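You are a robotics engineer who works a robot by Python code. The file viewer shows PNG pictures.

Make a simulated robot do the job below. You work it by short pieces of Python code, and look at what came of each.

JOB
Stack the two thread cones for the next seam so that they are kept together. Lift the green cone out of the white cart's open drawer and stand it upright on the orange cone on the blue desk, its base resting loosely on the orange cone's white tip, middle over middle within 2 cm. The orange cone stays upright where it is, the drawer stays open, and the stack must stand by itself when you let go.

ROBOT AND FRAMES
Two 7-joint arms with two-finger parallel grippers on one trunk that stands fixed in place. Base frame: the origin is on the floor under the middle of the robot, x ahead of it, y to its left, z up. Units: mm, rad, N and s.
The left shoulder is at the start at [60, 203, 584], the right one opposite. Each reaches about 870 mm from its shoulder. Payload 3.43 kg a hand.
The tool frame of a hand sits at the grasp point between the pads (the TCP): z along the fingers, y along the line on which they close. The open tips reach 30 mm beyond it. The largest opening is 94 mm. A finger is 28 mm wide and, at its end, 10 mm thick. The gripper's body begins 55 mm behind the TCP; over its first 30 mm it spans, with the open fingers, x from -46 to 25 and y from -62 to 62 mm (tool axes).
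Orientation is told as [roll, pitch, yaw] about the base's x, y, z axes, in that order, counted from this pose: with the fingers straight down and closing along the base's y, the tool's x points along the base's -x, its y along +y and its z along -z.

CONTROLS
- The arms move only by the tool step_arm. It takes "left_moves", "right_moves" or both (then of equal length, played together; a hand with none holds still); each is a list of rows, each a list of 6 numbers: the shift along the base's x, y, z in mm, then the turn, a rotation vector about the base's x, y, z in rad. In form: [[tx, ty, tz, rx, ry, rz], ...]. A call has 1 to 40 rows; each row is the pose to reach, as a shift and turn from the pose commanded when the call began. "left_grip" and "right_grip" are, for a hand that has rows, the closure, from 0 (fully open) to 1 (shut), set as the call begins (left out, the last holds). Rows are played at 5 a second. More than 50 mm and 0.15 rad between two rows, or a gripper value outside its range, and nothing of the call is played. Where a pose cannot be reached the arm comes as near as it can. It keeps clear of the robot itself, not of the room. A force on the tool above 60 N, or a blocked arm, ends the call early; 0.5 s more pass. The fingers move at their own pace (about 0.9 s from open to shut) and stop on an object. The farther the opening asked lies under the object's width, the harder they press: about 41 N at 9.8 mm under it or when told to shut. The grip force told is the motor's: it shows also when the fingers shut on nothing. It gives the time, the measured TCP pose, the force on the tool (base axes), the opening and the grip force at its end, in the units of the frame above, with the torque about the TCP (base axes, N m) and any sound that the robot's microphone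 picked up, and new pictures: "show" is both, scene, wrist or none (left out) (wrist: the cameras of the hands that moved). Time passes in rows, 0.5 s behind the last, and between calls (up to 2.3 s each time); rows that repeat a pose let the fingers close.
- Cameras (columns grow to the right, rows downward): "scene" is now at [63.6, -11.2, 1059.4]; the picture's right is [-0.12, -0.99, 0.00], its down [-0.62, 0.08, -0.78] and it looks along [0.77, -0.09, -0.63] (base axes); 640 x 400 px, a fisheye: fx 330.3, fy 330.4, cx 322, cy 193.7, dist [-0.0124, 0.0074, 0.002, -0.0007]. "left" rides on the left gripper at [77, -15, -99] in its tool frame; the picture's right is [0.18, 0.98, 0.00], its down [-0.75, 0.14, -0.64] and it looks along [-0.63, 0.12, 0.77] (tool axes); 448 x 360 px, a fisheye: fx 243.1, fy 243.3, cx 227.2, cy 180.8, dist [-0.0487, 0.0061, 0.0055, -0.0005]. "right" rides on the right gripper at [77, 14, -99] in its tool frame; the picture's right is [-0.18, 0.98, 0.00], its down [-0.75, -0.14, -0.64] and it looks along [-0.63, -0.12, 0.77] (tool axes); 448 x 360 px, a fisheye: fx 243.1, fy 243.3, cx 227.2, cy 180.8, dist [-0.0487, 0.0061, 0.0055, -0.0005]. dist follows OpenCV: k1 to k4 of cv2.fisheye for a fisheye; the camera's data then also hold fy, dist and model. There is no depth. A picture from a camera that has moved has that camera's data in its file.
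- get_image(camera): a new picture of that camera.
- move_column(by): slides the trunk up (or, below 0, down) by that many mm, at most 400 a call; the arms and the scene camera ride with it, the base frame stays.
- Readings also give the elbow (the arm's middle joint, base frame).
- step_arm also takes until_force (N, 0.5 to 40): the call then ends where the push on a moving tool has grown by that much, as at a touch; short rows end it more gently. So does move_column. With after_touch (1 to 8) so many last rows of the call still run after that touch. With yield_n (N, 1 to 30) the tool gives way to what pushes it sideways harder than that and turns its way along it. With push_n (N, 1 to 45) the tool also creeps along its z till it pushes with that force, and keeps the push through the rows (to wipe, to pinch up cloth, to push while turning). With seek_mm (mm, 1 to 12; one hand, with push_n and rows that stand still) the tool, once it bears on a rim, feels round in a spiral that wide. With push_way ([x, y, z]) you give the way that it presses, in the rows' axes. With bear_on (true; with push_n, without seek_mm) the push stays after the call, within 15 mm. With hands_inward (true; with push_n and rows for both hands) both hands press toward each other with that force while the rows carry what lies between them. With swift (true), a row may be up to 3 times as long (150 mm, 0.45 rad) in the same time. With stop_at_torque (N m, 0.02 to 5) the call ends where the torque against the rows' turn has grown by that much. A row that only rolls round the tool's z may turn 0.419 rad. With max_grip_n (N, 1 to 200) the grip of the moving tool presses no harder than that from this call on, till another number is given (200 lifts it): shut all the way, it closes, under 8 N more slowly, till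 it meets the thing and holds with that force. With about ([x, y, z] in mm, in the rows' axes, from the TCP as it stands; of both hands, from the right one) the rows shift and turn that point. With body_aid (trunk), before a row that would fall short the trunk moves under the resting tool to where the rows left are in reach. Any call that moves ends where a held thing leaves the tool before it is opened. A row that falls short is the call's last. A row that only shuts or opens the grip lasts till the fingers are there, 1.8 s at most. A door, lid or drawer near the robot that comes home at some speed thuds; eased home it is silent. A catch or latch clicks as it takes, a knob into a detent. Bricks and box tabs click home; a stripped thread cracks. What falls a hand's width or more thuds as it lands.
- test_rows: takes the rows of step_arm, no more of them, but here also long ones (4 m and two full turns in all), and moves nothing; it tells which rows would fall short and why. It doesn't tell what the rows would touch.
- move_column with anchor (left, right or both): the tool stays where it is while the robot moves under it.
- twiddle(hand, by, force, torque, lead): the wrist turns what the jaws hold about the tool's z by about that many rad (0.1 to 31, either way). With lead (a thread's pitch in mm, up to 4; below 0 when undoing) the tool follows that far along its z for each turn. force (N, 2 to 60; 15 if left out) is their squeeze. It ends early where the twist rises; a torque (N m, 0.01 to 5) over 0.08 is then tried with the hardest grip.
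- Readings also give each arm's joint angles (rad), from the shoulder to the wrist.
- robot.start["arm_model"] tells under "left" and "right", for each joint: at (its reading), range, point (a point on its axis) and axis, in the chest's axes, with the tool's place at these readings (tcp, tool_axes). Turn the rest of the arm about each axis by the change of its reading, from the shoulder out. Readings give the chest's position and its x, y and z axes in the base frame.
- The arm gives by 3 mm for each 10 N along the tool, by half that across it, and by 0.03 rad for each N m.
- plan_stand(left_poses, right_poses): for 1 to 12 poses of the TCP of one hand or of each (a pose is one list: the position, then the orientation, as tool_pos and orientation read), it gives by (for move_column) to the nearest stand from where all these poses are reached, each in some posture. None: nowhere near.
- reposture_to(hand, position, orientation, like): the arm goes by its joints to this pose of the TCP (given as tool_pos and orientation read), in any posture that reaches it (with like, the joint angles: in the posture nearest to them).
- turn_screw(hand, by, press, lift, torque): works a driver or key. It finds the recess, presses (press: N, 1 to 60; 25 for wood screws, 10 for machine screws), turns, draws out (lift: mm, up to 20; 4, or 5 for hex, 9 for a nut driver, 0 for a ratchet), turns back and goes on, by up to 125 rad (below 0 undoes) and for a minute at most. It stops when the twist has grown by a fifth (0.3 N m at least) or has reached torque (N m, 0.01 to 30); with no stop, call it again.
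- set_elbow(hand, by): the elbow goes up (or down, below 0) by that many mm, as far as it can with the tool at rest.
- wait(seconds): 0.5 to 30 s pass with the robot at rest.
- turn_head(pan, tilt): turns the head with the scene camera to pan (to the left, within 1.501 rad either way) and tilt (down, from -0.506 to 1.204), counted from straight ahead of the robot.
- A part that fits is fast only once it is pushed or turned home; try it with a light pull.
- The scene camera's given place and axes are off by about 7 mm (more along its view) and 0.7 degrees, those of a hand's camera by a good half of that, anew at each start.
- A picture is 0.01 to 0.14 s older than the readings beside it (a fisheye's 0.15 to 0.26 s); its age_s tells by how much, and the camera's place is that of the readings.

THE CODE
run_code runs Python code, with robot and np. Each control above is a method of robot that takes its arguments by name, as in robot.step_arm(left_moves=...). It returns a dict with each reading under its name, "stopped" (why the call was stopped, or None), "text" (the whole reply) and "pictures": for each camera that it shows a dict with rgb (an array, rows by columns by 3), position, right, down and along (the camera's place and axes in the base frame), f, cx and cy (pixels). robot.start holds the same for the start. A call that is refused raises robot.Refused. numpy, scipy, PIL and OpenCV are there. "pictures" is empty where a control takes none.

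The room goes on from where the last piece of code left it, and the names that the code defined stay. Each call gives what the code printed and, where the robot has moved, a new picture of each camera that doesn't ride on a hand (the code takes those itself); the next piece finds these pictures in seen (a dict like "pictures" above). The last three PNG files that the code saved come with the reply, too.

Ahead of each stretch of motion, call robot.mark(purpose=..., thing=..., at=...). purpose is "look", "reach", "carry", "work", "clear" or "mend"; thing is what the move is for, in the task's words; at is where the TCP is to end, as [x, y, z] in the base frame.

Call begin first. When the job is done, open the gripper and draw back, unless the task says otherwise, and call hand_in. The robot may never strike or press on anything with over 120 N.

Request:
begin()

```text
The code runs in /workdir/runs/start0.
clock: 0.0
left_tool_pos: [425.1, 203.1, 860.4]
left_orientation: [-0.002, 0.003, 0.0]
left_wrist_force: [-0.1, -0.1, 0.2]
left_ft_torque: [-0.02, -0.01, 0.01]
left_grip_width: 94.0
left_gripper_force: 0.2
left_joint angles: [-0.344, 0.195, 0.106, 1.107, -0.365, 1.972, 0.328]
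left_elbow: [152.9, 278.4, 908.4]
right_tool_pos: [424.2, -202.7, 859.4]
right_orientation: [0.0, 0.002, -0.001]
right_wrist_force: [-0.9, -0.9, 1.4]
right_ft_torque: [0.01, 0.0, 0.0]
right_grip_width: 94.1
right_gripper_force: 0.1
right_joint angles: [-0.37, 0.194, 0.07, 1.112, -0.358, 1.965, 0.323]
right_elbow: [154.2, -280.1, 910.9]
trunk travel left (down, up): [-139.0, 111.0]
chest position: [1.8, 0.2, 588.3]
chest axes: [[1.0, 0.0, -0.002], [0.0, 1.0, 0.0], [0.002, 0.0, 1.0]]
head pan, tilt: [-0.122, 0.675]
at 0 s; pictures: scene
```

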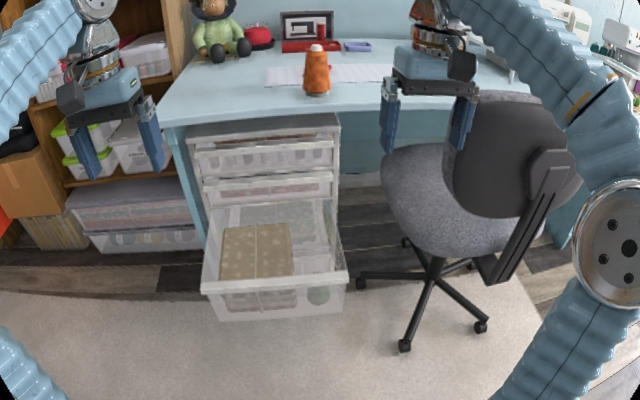

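```python
import cv2, json
from PIL import Image
print(robot.start.keys())
for k,v in robot.start.items():
    if k not in('pictures',): print(k, v)
P={}
for c in ['scene','left','right']:
    r=robot.get_image(camera=c)
    p=r['pictures'][c]; P[c]=p
    print(c,{k:v for k,v in p.items() if k!='rgb'})
def save(p,name,box=None,s=2):
    im=Image.fromarray(np.asarray(p['rgb']).astype(np.uint8))
    if box: im=im.crop(box)
    im=im.resize((im.width*s,im.height*s),Image.BICUBIC); im.save(name)
save(P['scene'],'s.png',(160,0,420,340),4)
save(P['left'],'l.png');save(P['right'],'r.png')
```

```text
dict_keys(['stopped', 'text', 'clock', 'left_tool_pos', 'left_orientation', 'left_wrist_force', 'left_ft_torque', 'left_grip_width', 'left_gripper_force', 'left_joint angles', 'left_elbow', 'right_tool_pos', 'right_orientation', 'right_wrist_force', 'right_ft_torque', 'right_grip_width', 'right_gripper_force', 'right_joint angles', 'right_elbow', 'trunk travel left (down, up)', 'chest position', 'chest axes', 'head pan, tilt', 'pictures', 'arm_model'])
stopped None
text clock: 0.0
left_tool_pos: [425.1, 203.1, 860.4]
left_orientation: [-0.002, 0.003, 0.0]
left_wrist_force: [-0.1, -0.1, 0.2]
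left_ft_torque: [-0.02, -0.01, 0.01]
left_grip_width: 94.0
left_gripper_force: 0.2
left_joint angles: [-0.344, 0.195, 0.106, 1.107, -0.365, 1.972, 0.328]
left_elbow: [152.9, 278.4, 908.4]
right_tool_pos: [424.2, -202.7, 859.4]
right_orientation: [0.0, 0.002, -0.001]
right_wrist_force: [-0.9, -0.9, 1.4]
right_ft_torque: [0.01, 0.0, 0.0]
right_grip_width: 94.1
right_gripper_force: 0.1
right_joint angles: [-0.37, 0.194, 0.07, 1.112, -0.358, 1.965, 0.323]
right_elbow: [154.2, -280.1, 910.9]
trunk travel left (down, up): [-139.0, 111.0]
chest position: [1.8, 0.2, 588.3]
chest axes: [[1.0, 0.0, -0.002], [0.0, 1.0, 0.0], [0.002, 0.0, 1.0]]
head pan, tilt: [-0.122, 0.675]
clock 0.0
left_tool_pos [425.1, 203.1, 860.4]
left_orientation [-0.002, 0.003, 0.0]
left_wrist_force [-0.1, -0.1, 0.2]
left_ft_torque [-0.02, -0.01, 0.01]
left_grip_width 94.0
left_gripper_force 0.2
left_joint angles [-0.344, 0.195, 0.106, 1.107, -0.365, 1.972, 0.328]
left_elbow [152.9, 278.4, 908.4]
right_tool_pos [424.2, -202.7, 859.4]
right_orientation [0.0, 0.002, -0.001]
right_wrist_force [-0.9, -0.9, 1.4]
right_ft_torque [0.01, 0.0, 0.0]
right_grip_width 94.1
right_gripper_force 0.1
right_joint angles [-0.37, 0.194, 0.07, 1.112, -0.358, 1.965, 0.323]
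right_elbow [154.2, -280.1, 910.9]
trunk travel left (down, up) [-139.0, 111.0]
chest position [1.8, 0.2, 588.3]
chest axes [[1.0, 0.0, -0.002], [0.0, 1.0, 0.0], [0.002, 0.0, 1.0]]
head pan, tilt [-0.122, 0.675]
arm_model {'left': {'at': [-0.344, 0.19565, 0.10577, 1.10584, -0.36425, 1.97257, 0.32812], 'range': [[-2.25147, 2.25147], [-1.46608, 2.05949], [-2.56563, 2.56563], [0.03491, 2.56563], [-2.86234, 2.86234], [-2.00713, 2.00713], [-3.00197, 3.00197]], 'point': [[59.2, 147.3, -155.9], [58.9, 202.8, -3.8], [77.5, 231.1, 93.4], [153.3, 280.0, 319.1], [232.9, 266.7, 390.4], [420.4, 202.9, 475.2], [420.6, 202.9, 405.2]], 'axis': [[-0.0019, 0.3429, 0.9394], [0.3379, 0.8843, -0.3221], [-0.1812, -0.2748, -0.9443], [0.4336, 0.8395, -0.3275], [-0.8702, 0.2958, -0.394], [0.3218, 0.9468, 0.0], [-0.0029, 0.001, 1.0]], 'slides': [False, False, False, False, False, False, False], 'tcp': [421.0, 202.7, 270.2], 'tool_axes': [[-1.0, -0.0004, -0.0029], [-0.0004, 1.0, -0.001], [0.0029, -0.001, -1.0]]}, 'right': {'at': [-0.37001, 0.19356, 0.06999, 1.11247, -0.35779, 1.96594, 0.32219], 'range': [[-2.25147, 2.25147], [-1.46608, 2.05949], [-2.56563, 2.56563], [0.03491, 2.56563], [-2.86234, 2.86234], [-2.00713, 2.00713], [-3.00197, 3.00197]], 'point': [[59.2, -147.3, -155.9], [58.9, -202.8, -3.8], [77.1, -230.7, 93.6], [152.1, -279.1, 319.6], [232.3, -265.8, 390.4], [420.6, -202.9, 473.9], [420.8, -202.9, 403.9]], 'axis': [[0.0019, 0.3429, -0.9394], [-0.3622, 0.8758, 0.319], [0.1774, -0.2712, 0.946], [-0.4253, 0.8458, 0.3222], [0.8744, 0.2921, 0.3875], [-0.3166, 0.9486, -0.0007], [0.0028, 0.0002, -1.0]], 'slides': [False, False, False, False, False, False, False], 'tcp': [421.2, -202.8, 268.9], 'tool_axes': [[-1.0, 0.0001, -0.0028], [0.0001, 1.0, 0.0002], [0.0028, 0.0002, -1.0]]}}
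scene {'position': array([  63.6,  -11.2, 1059.4]), 'right': array([-1.212e-01, -9.926e-01,  2.000e-04]), 'down': array([-0.6225,  0.0758, -0.7789]), 'along': array([ 0.7731, -0.0946, -0.6271]), 'f': 330.3, 'cx': 322.0, 'cy': 193.7, 'fy': 330.4, 'dist': array([-0.0124,  0.0074,  0.002 , -0.0007]), 'model': 'fisheye', 'age_s': 0.206}
left {'position': array([347.3, 187.6, 960.7]), 'right': array([-0.1836,  0.983 , -0.0019]), 'down': array([0.7541, 0.1421, 0.6412]), 'along': array([ 0.6305,  0.1163, -0.7674]), 'f': 243.1, 'cx': 227.2, 'cy': 180.8, 'fy': 243.3, 'dist': array([-0.0487,  0.0061,  0.0055, -0.0005]), 'model': 'fisheye', 'age_s': 0.211}
right {'position': array([ 347.3, -187.9,  958.2]), 'right': array([ 1.825e-01,  9.832e-01, -8.000e-04]), 'down': array([ 0.7548, -0.1396,  0.641 ]), 'along': array([ 0.6301, -0.1176, -0.7676]), 'f': 243.1, 'cx': 227.2, 'cy': 180.8, 'fy': 243.3, 'dist': array([-0.0487,  0.0061,  0.0055, -0.0005]), 'model': 'fisheye', 'age_s': 0.233}
at 0 s; pictures: s.png, l.png, r.png
```

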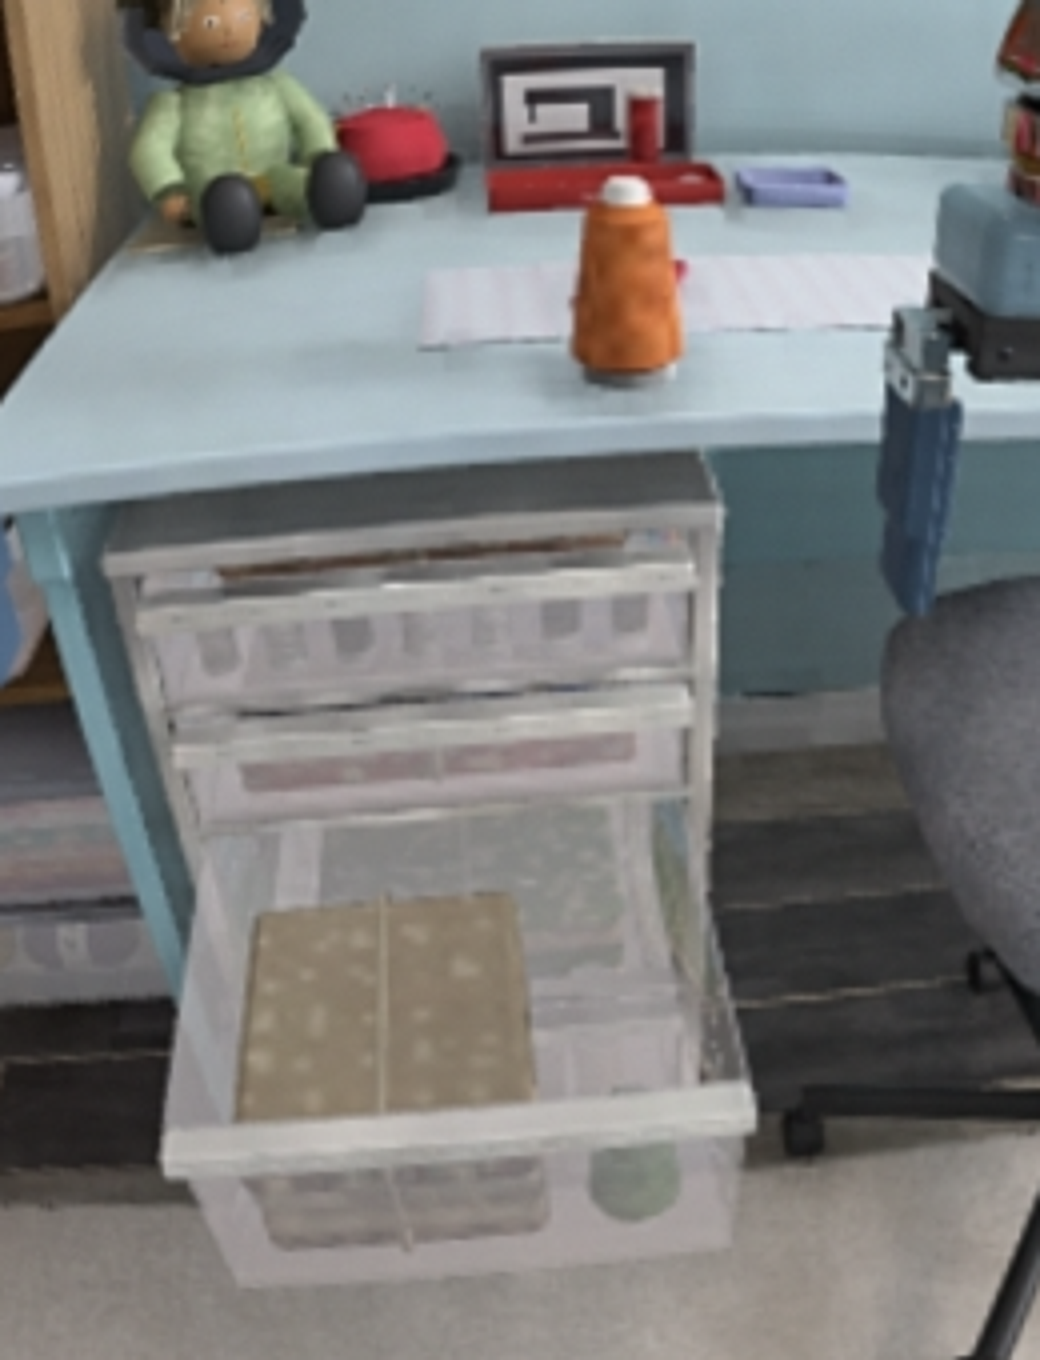

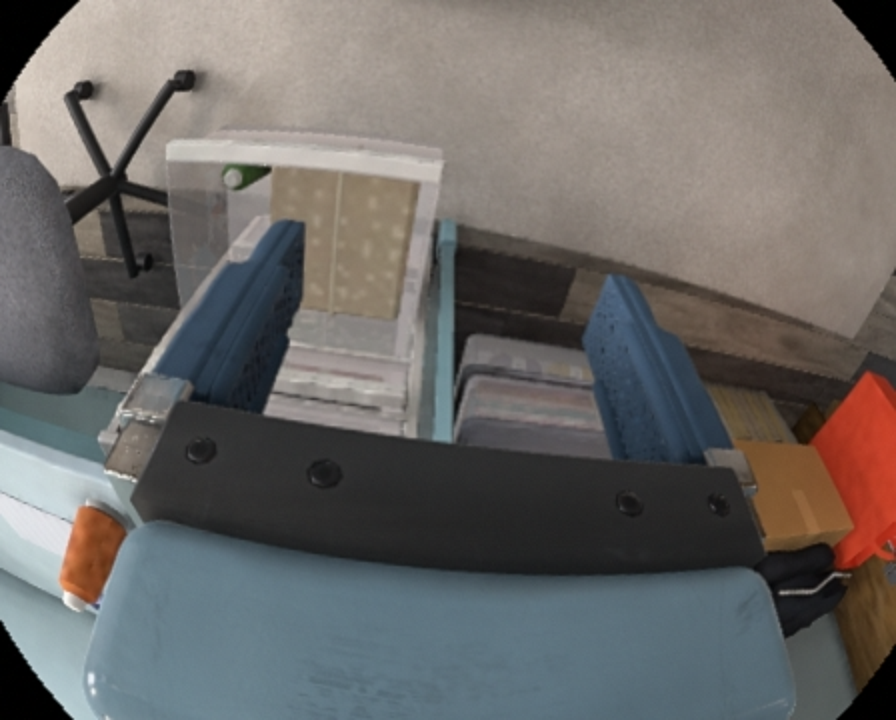

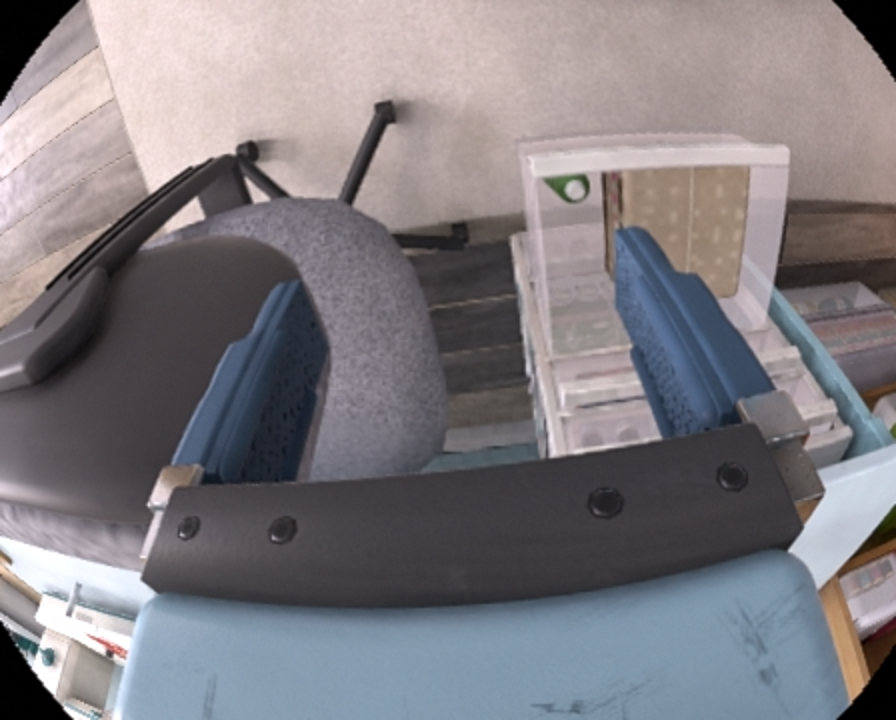

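```python
def ray(p,u,v):
    K=np.array([[p['f'],0,p['cx']],[0,p['fy'],p['cy']],[0,0,1]])
    x=(u-p['cx'])/p['f']; y=(v-p['cy'])/p['fy']
    td=np.hypot(x,y); k=p['dist']; t=td
    for i in range(30):
        t=td/(1+k[0]*t**2+k[1]*t**4+k[2]*t**6+k[3]*t**8)
    if td<1e-9: d=np.array(p['along'])
    else: d=np.sin(t)*(x*np.array(p['right'])+y*np.array(p['down']))/td+np.cos(t)*np.array(p['along'])
    return np.array(p['position'],float),d/np.linalg.norm(d)
def proj(p,X):
    X=np.array(X,float)-p['position']
    x,y,z=X@p['right'],X@p['down'],X@p['along']
    r=np.hypot(x,y); t=np.arctan2(r,z);k=p['dist']
    td=t*(1+k[0]*t**2+k[1]*t**4+k[2]*t**6+k[3]*t**8)
    return np.stack([p['cx']+p['f']*td*x/r,p['cy']+p['fy']*td*y/r],-1)
def tri(obs):
    A=np.zeros((3,3));b=np.zeros(3)
    R=[ray(*o) for o in obs]
    for o,d in R:
        M=np.eye(3)-np.outer(d,d);A+=M;b+=M@o
    X=np.linalg.solve(A,b)
    return X.round(1),[round(float(np.linalg.norm(np.cross(X-o,d))),1) for o,d in R]
def onz(p,u,v,z):
    o,d=ray(p,u,v); return (o+d*(z-o[2])/d[2]).round(1)
from PIL import ImageDraw
def zoom(p,name,box,s=8,step=10,pts=None):
    im=Image.fromarray(np.asarray(p['rgb']).astype(np.uint8)).crop(box)
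    im=im.resize((im.width*s,im.height*s),Image.BICUBIC)
    d=ImageDraw.Draw(im)
    for u in range(-(-box[0]//step)*step,box[2],step):
        x=(u-box[0]+.5)*s; d.line([x,0,x,10],fill=(255,255,0)); d.text((x+2,10),str(u),fill=(255,0,0))
        for v in range(-(-box[1]//step)*step,box[3],step):
            y=(v-box[1]+.5)*s; d.ellipse([x-1,y-1,x+1,y+1],fill=(255,0,0))
    for v in range(-(-box[1]//step)*step,box[3],step):
        y=(v-box[1]+.5)*s; d.line([0,y,10,y],fill=(255,255,0)); d.text((12,y-5),str(v),fill=(255,0,0))
    if pts is not None:
        for u,v in pts:
            x=(u-box[0]+.5)*s;y=(v-box[1]+.5)*s; d.ellipse([x-1.5,y-1.5,x+1.5,y+1.5],fill=(0,255,255))
    im.save(name)
zoom(P['left'],'l.png',(70,55,230,175),7)
zoom(P['right'],'r.png',(245,55,405,175),7)
zoom(P['scene'],'s.png',(195,190,360,330),7)
```

```text
at 0 s; pictures: l.png, r.png, s.png
```

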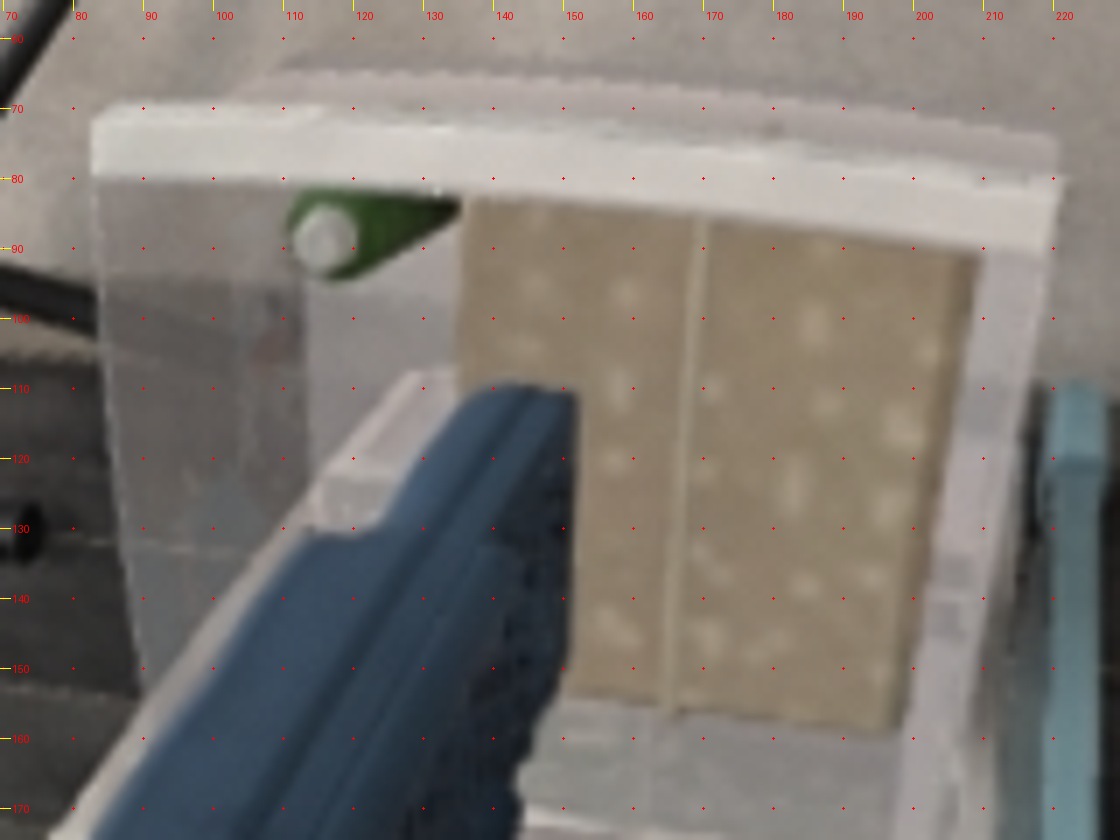

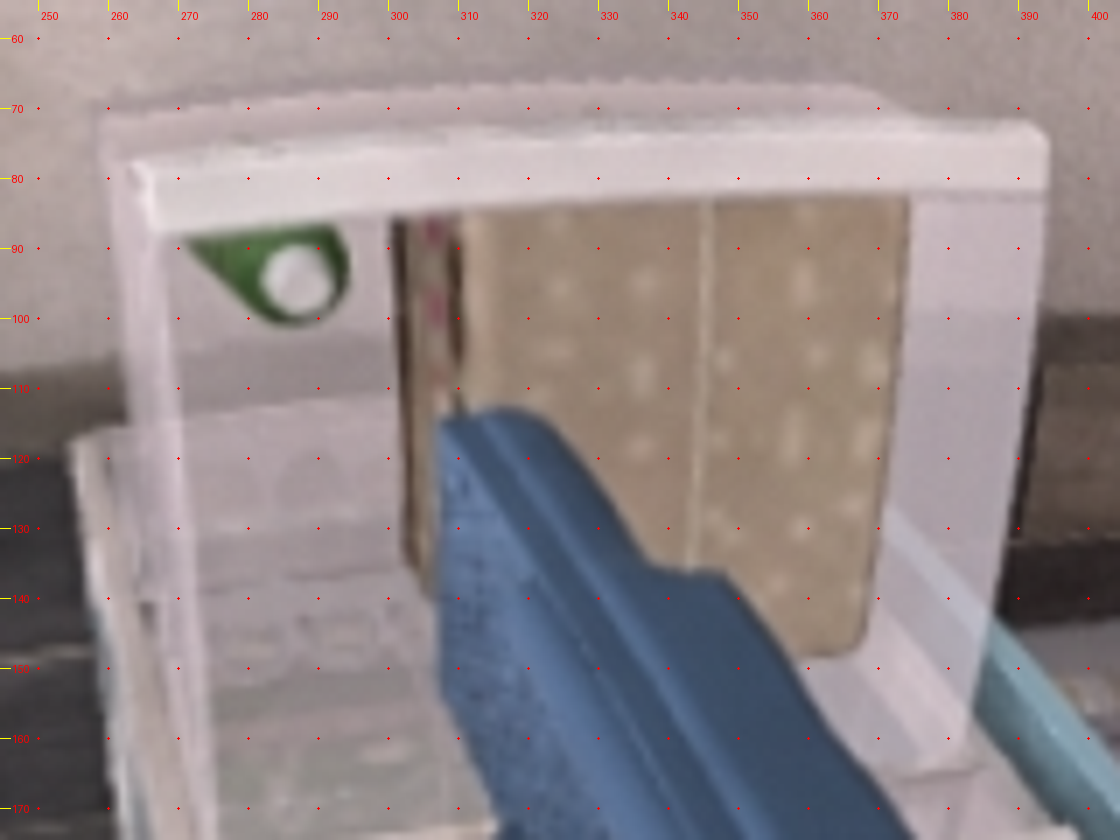

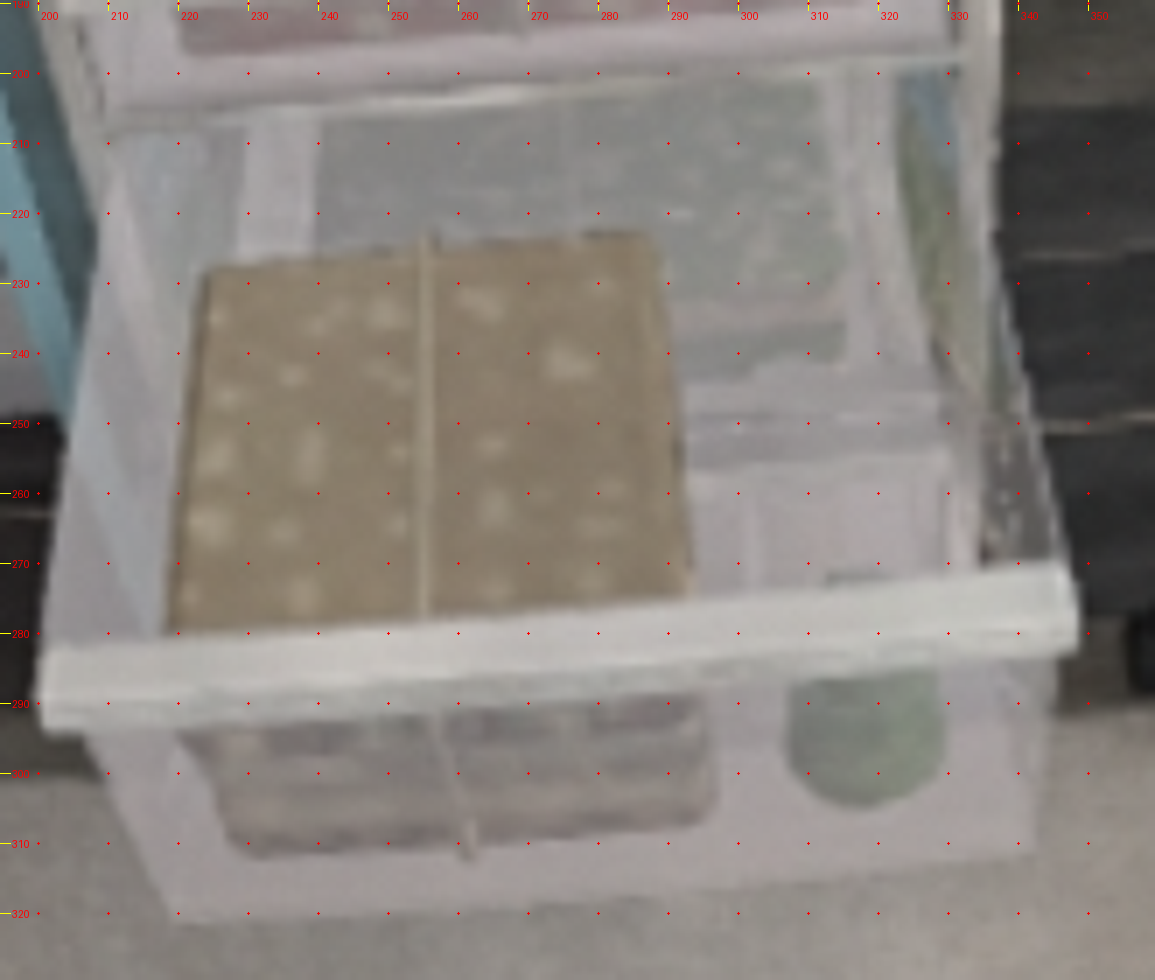

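```python
L,R,S=P['left'],P['right'],P['scene']
print('green tip',tri([(L,115.3,89),(R,287.3,94.7)]))
g=tri([(L,115.3,89),(R,287.3,94.7)])[0]; print(proj(S,g))
print('lip right inner',tri([(L,83,80),(R,266.5,88),(S,346.5,269.7)]), tri([(L,83,80),(R,266.5,88)]))
print('lip right outer',tri([(L,83,72),(R,265.7,79),(S,348,277)]))
print('lip left inner',tri([(L,219.5,91),(R,394,81.5),(S,201,282)]))
print('lip left outer',tri([(L,220.5,82),(R,394,74),(S,200,289)]))
print('fabric far left',tri([(L,198,159),(R,367.5,148),(S,223,228)]))
print('fabric far right',tri([(L,164.5,155.5),(S,255.3,224.5)]))
zoom(P['scene'],'s.png',(285,30,350,110),12,5)
zoom(P['left'],'l.png',(15,235,80,315),12,5)
```

```text
green tip (array([569.6, -74.8, 378.8]), [1.2, 1.2])
[322.65337596 276.20423825]
lip right inner (array([ 519.8, -129.6,  457.2]), [2.2, 4.9, 6.2]) (array([ 520.3, -133.9,  451.8]), [0.7, 0.7])
lip right outer (array([ 499. , -129.1,  456.9]), [2.0, 4.5, 5.7])
lip left inner (array([518.5, 206.4, 455. ]), [4.9, 4.1, 8.4])
lip left outer (array([497.8, 205.3, 455.2]), [5.4, 4.8, 9.4])
fabric far left (array([753.6, 182.7, 396.4]), [7.9, 7.5, 12.4])
fabric far right (array([715.2,  90. , 443.8]), [2.3, 2.3])
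at 0 s; pictures: s.png, l.png
```

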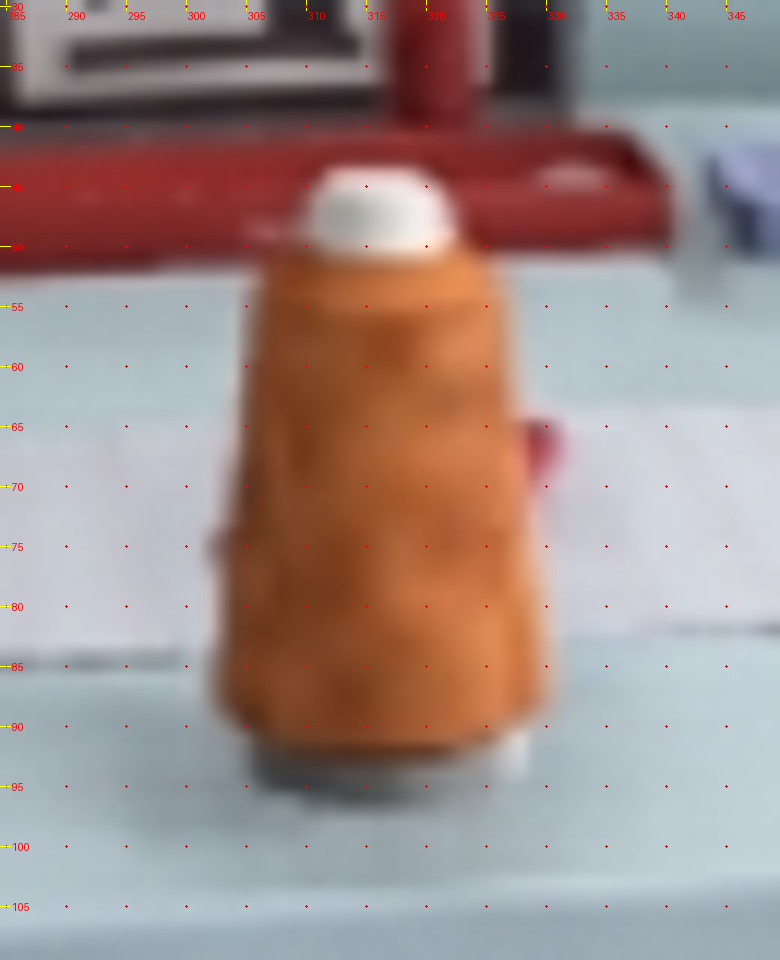

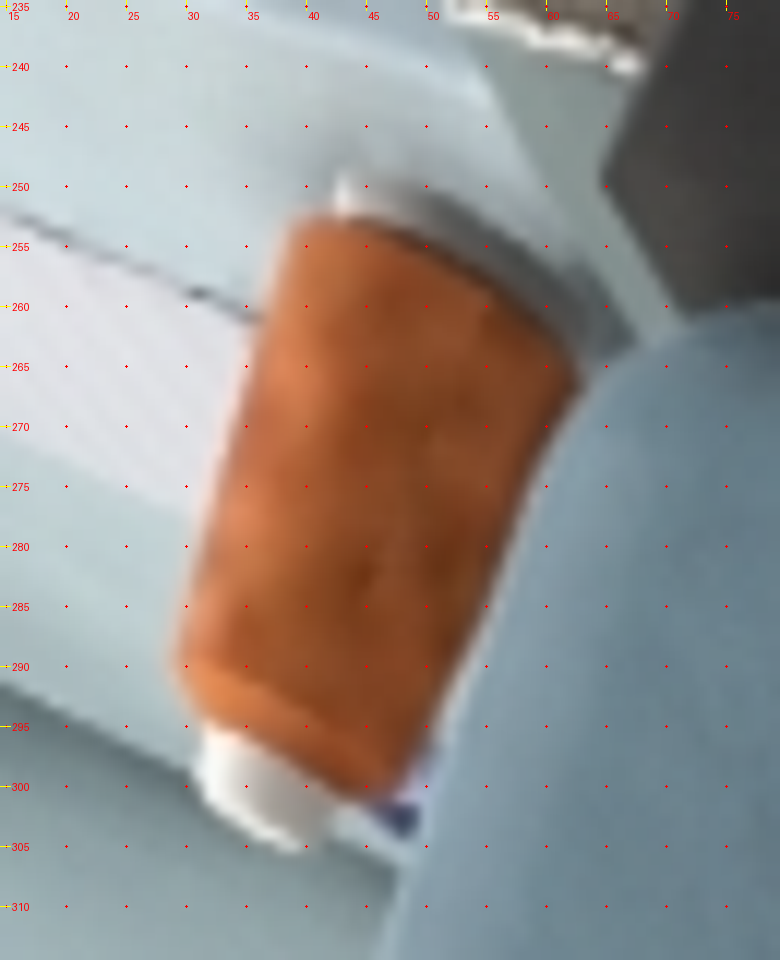

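```python
print('tip',tri([(S,315.8,44.3),(L,35,302.8)]))
print('shoulder',tri([(S,316,53),(L,38.8,294.3)]))
print('thread base',tri([(S,316.2,86.8),(L,50.5,260)]))
print('base',tri([(S,316.7,92.5),(L,52.8,255.5)]))
X=tri([(S,316.2,86.8),(L,50.5,260)])[0]
d=np.linalg.norm(X-S['position'])
def ang(p,a,b): return np.arccos(ray(p,*a)[1]@ray(p,*b)[1])
print(d, d*ang(S,(302,87),(330.2,87)), d*ang(S,(305.5,53),(326.6,53))*.96, d*ang(S,(310,48),(322.4,48))*.96,d*ang(S,(305,93),(328.4,93)))
print('green base',[ (z,onz(S,318,293.5,z)) for z in (250,260,270,280)])
print(ang(S,(306.5,293.5),(329.5,293.5))*np.linalg.norm(onz(S,318,293.5,270)-S['position']))
print(ang(R,(282,94.7),(292.2,94.7))*np.linalg.norm(g-R['position']))
```

```text
tip (array([745.9, -82.4, 895.6]), [7.0, 7.0])
shoulder (array([749. , -82.8, 875.6]), [6.9, 6.9])
thread base (array([740. , -80.9, 801. ]), [6.8, 6.8])
base (array([742.9, -82.2, 787.5]), [5.7, 5.7])
727.4239547884026 61.106088976373556 43.35720894662353 25.42646415804878 50.79605836572664
green base [(250, array([603.5, -65.7, 250. ])), (260, array([596.9, -65. , 260. ])), (270, array([590.2, -64.3, 270. ])), (280, array([583.5, -63.6, 280. ]))]
65.24858736751563
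26.306549839697567
at 0 s; pictures: none, as the robot has not moved
```

```python
from scipy.spatial.transform import Rotation as Ro
R0=np.diag([-1.,1,-1])
def o2R(o): return Ro.from_euler('xyz',o).as_matrix()@R0
def R2o(Rm): return Ro.from_matrix(Rm@R0.T).as_euler('xyz')
st=robot.start
def toolpts(st,h):
    Rm=o2R(st[h+'_orientation']);p=np.array(st[h+'_tool_pos']);w=st[h+'_grip_width']/2
    pts=[[x,s*y,30] for x in(-14,14) for y in (w,w+10) for s in(-1,1)]
    pts+=[[x,y,z] for x in(-46,25) for y in(-62,62) for z in(-55,-85)]
    pts+=[[77,14 if h=='right' else -15,-99],[0,0,0],[0,0,-135],[0,0,-205]]
    return p+np.array(pts)@Rm.T
zoom(S,'s.png',(360,0,510,170),7,10,proj(S,toolpts(st,'right')))
zoom(S,'s2.png',(40,0,190,190),7,10,proj(S,toolpts(st,'left')))
```

```text
at 0 s; pictures: s.png, s2.png
```

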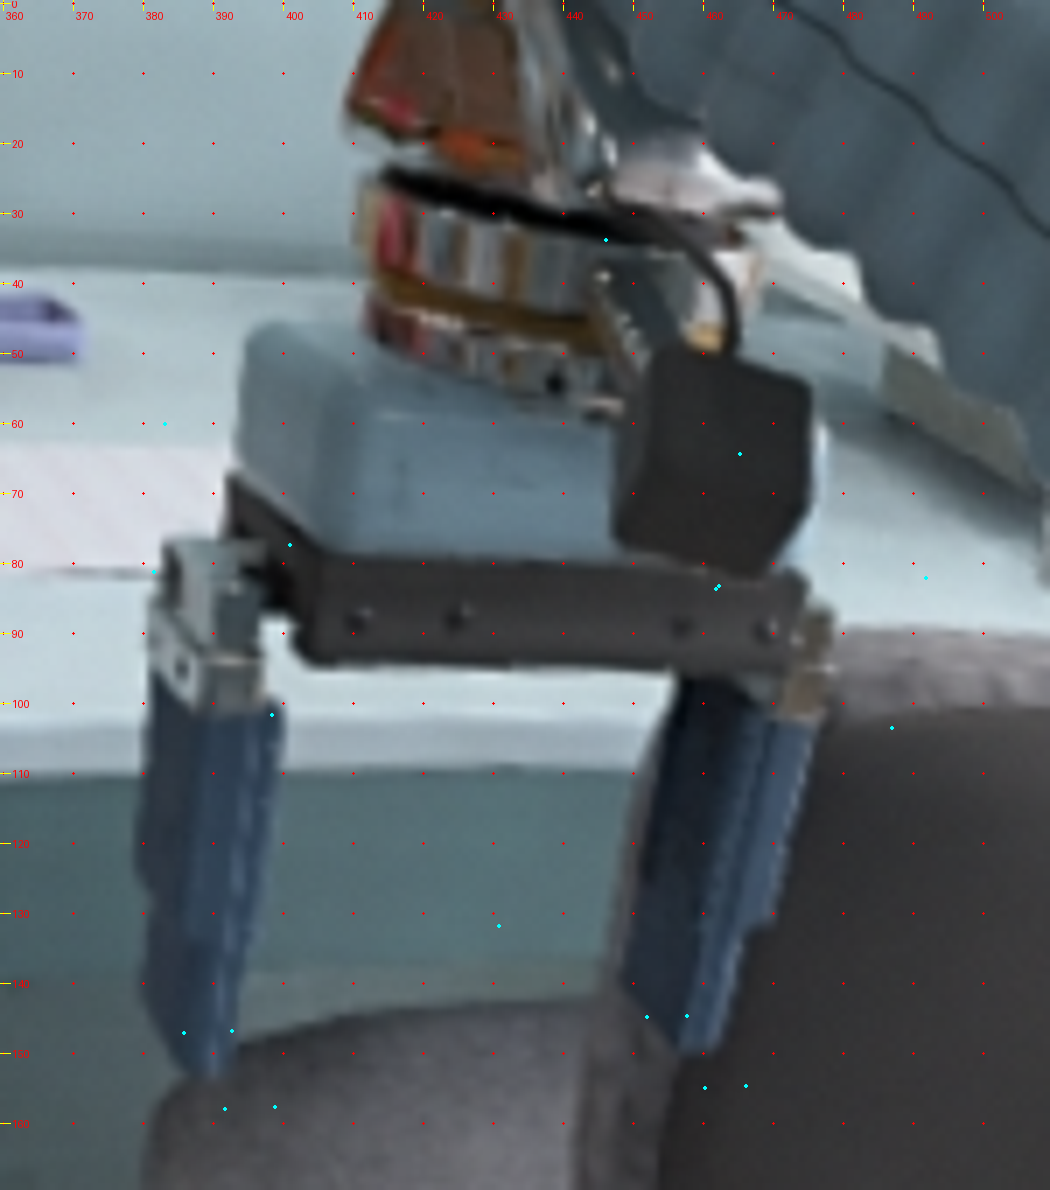

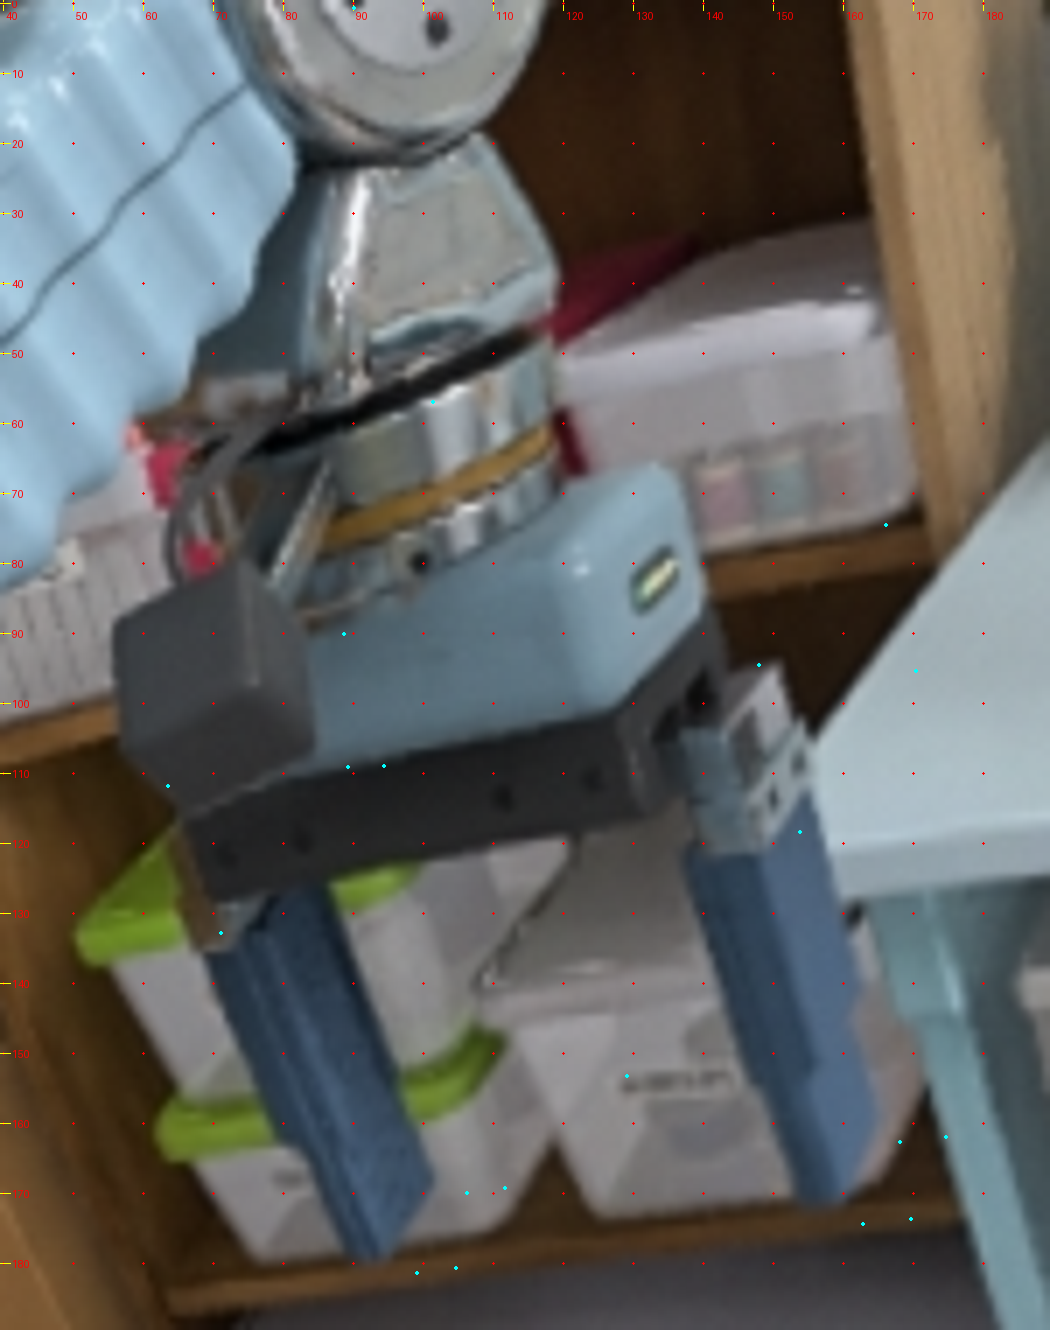

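```python
zoom(L,'l.png',(0,20,130,160),8)
zoom(R,'r.png',(100,35,280,150),7)
zoom(S,'s.png',(340,220,510,370),7)
```

```text
at 0 s; pictures: l.png, r.png, s.png
```

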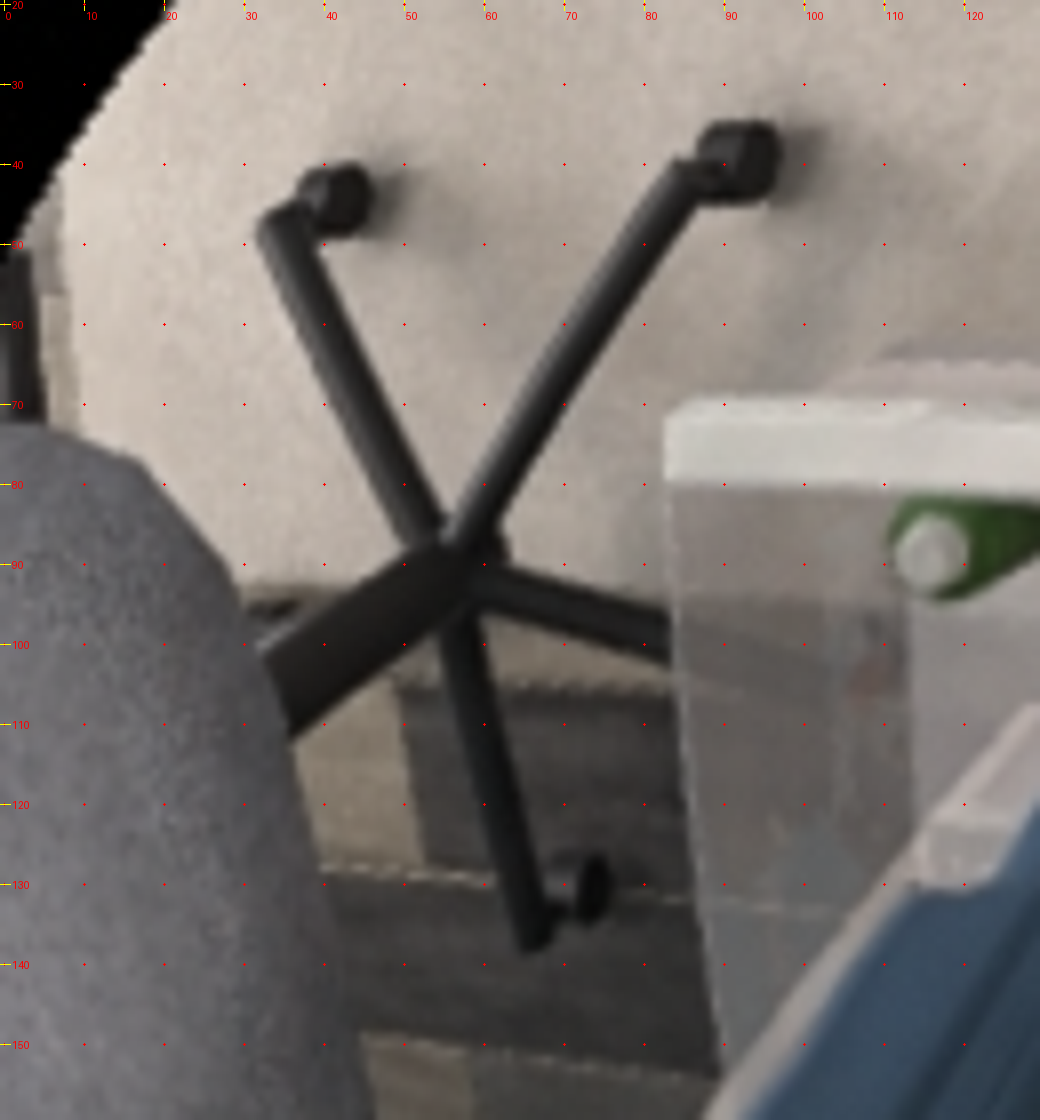

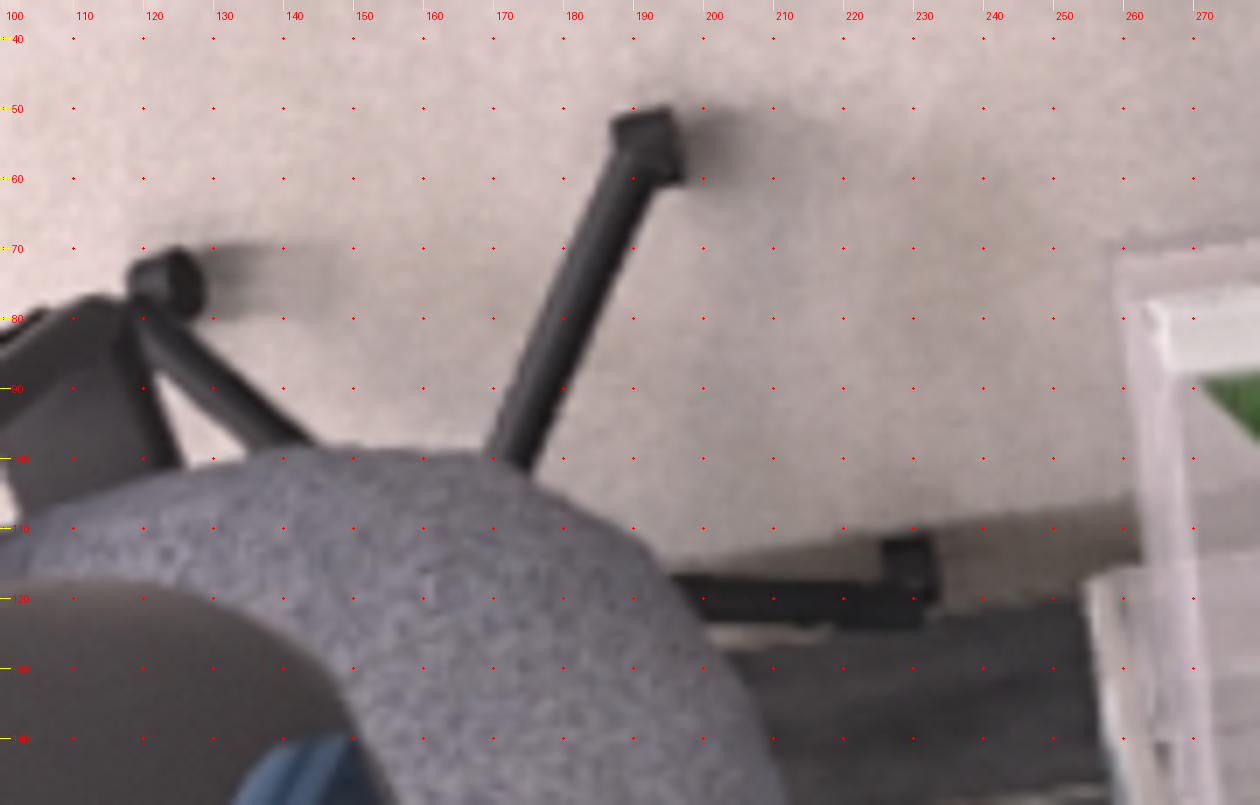

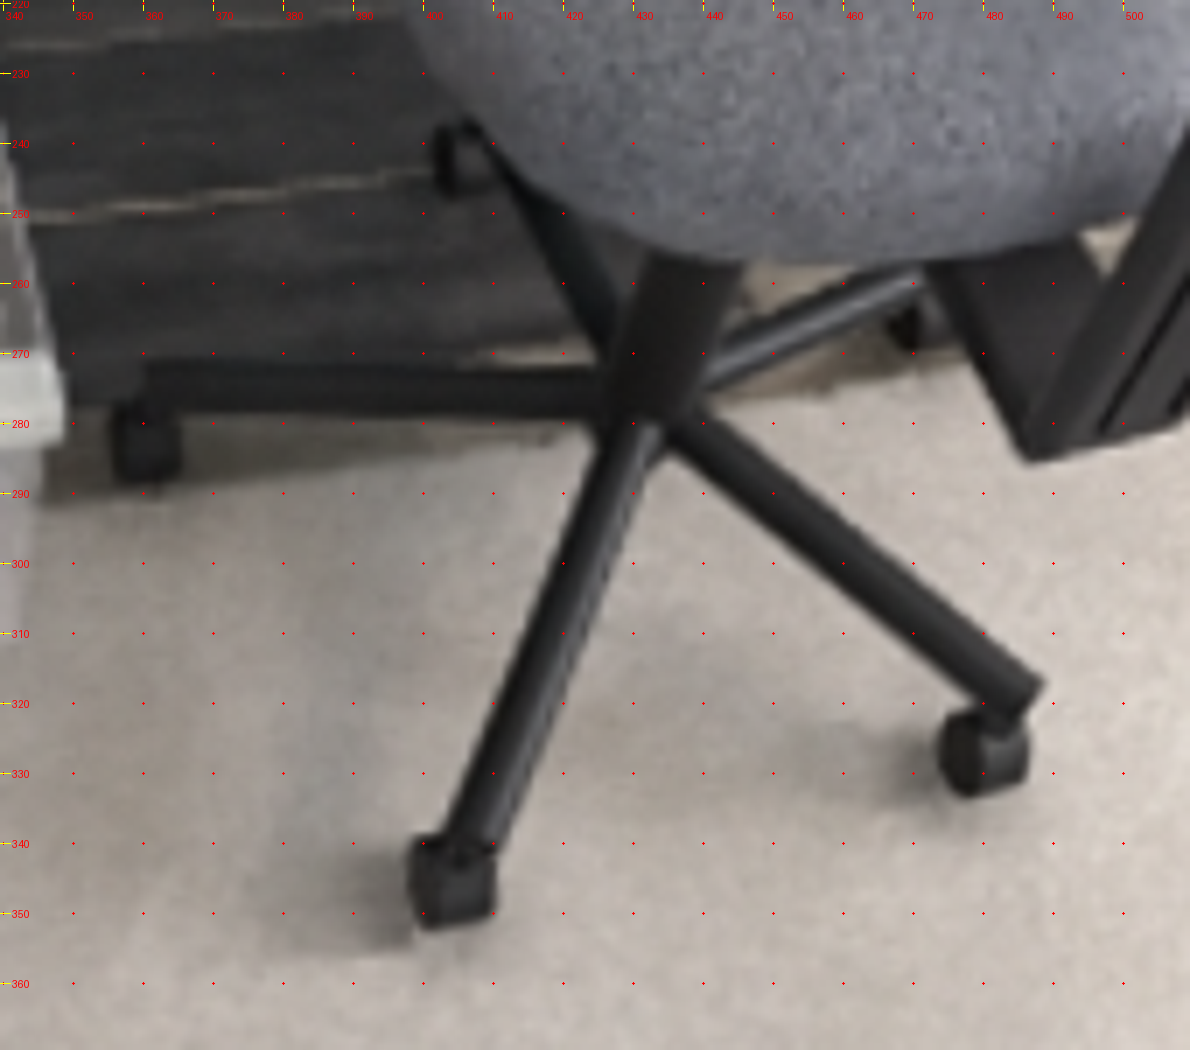

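```python
zoom(L,'l2.png',(80,95,380,270),4)
zoom(R,'r2.png',(80,95,448,280),4)
zoom(S,'s2.png',(150,90,360,230),6)
```

```text
at 0 s; pictures: l2.png, r2.png, s2.png
```

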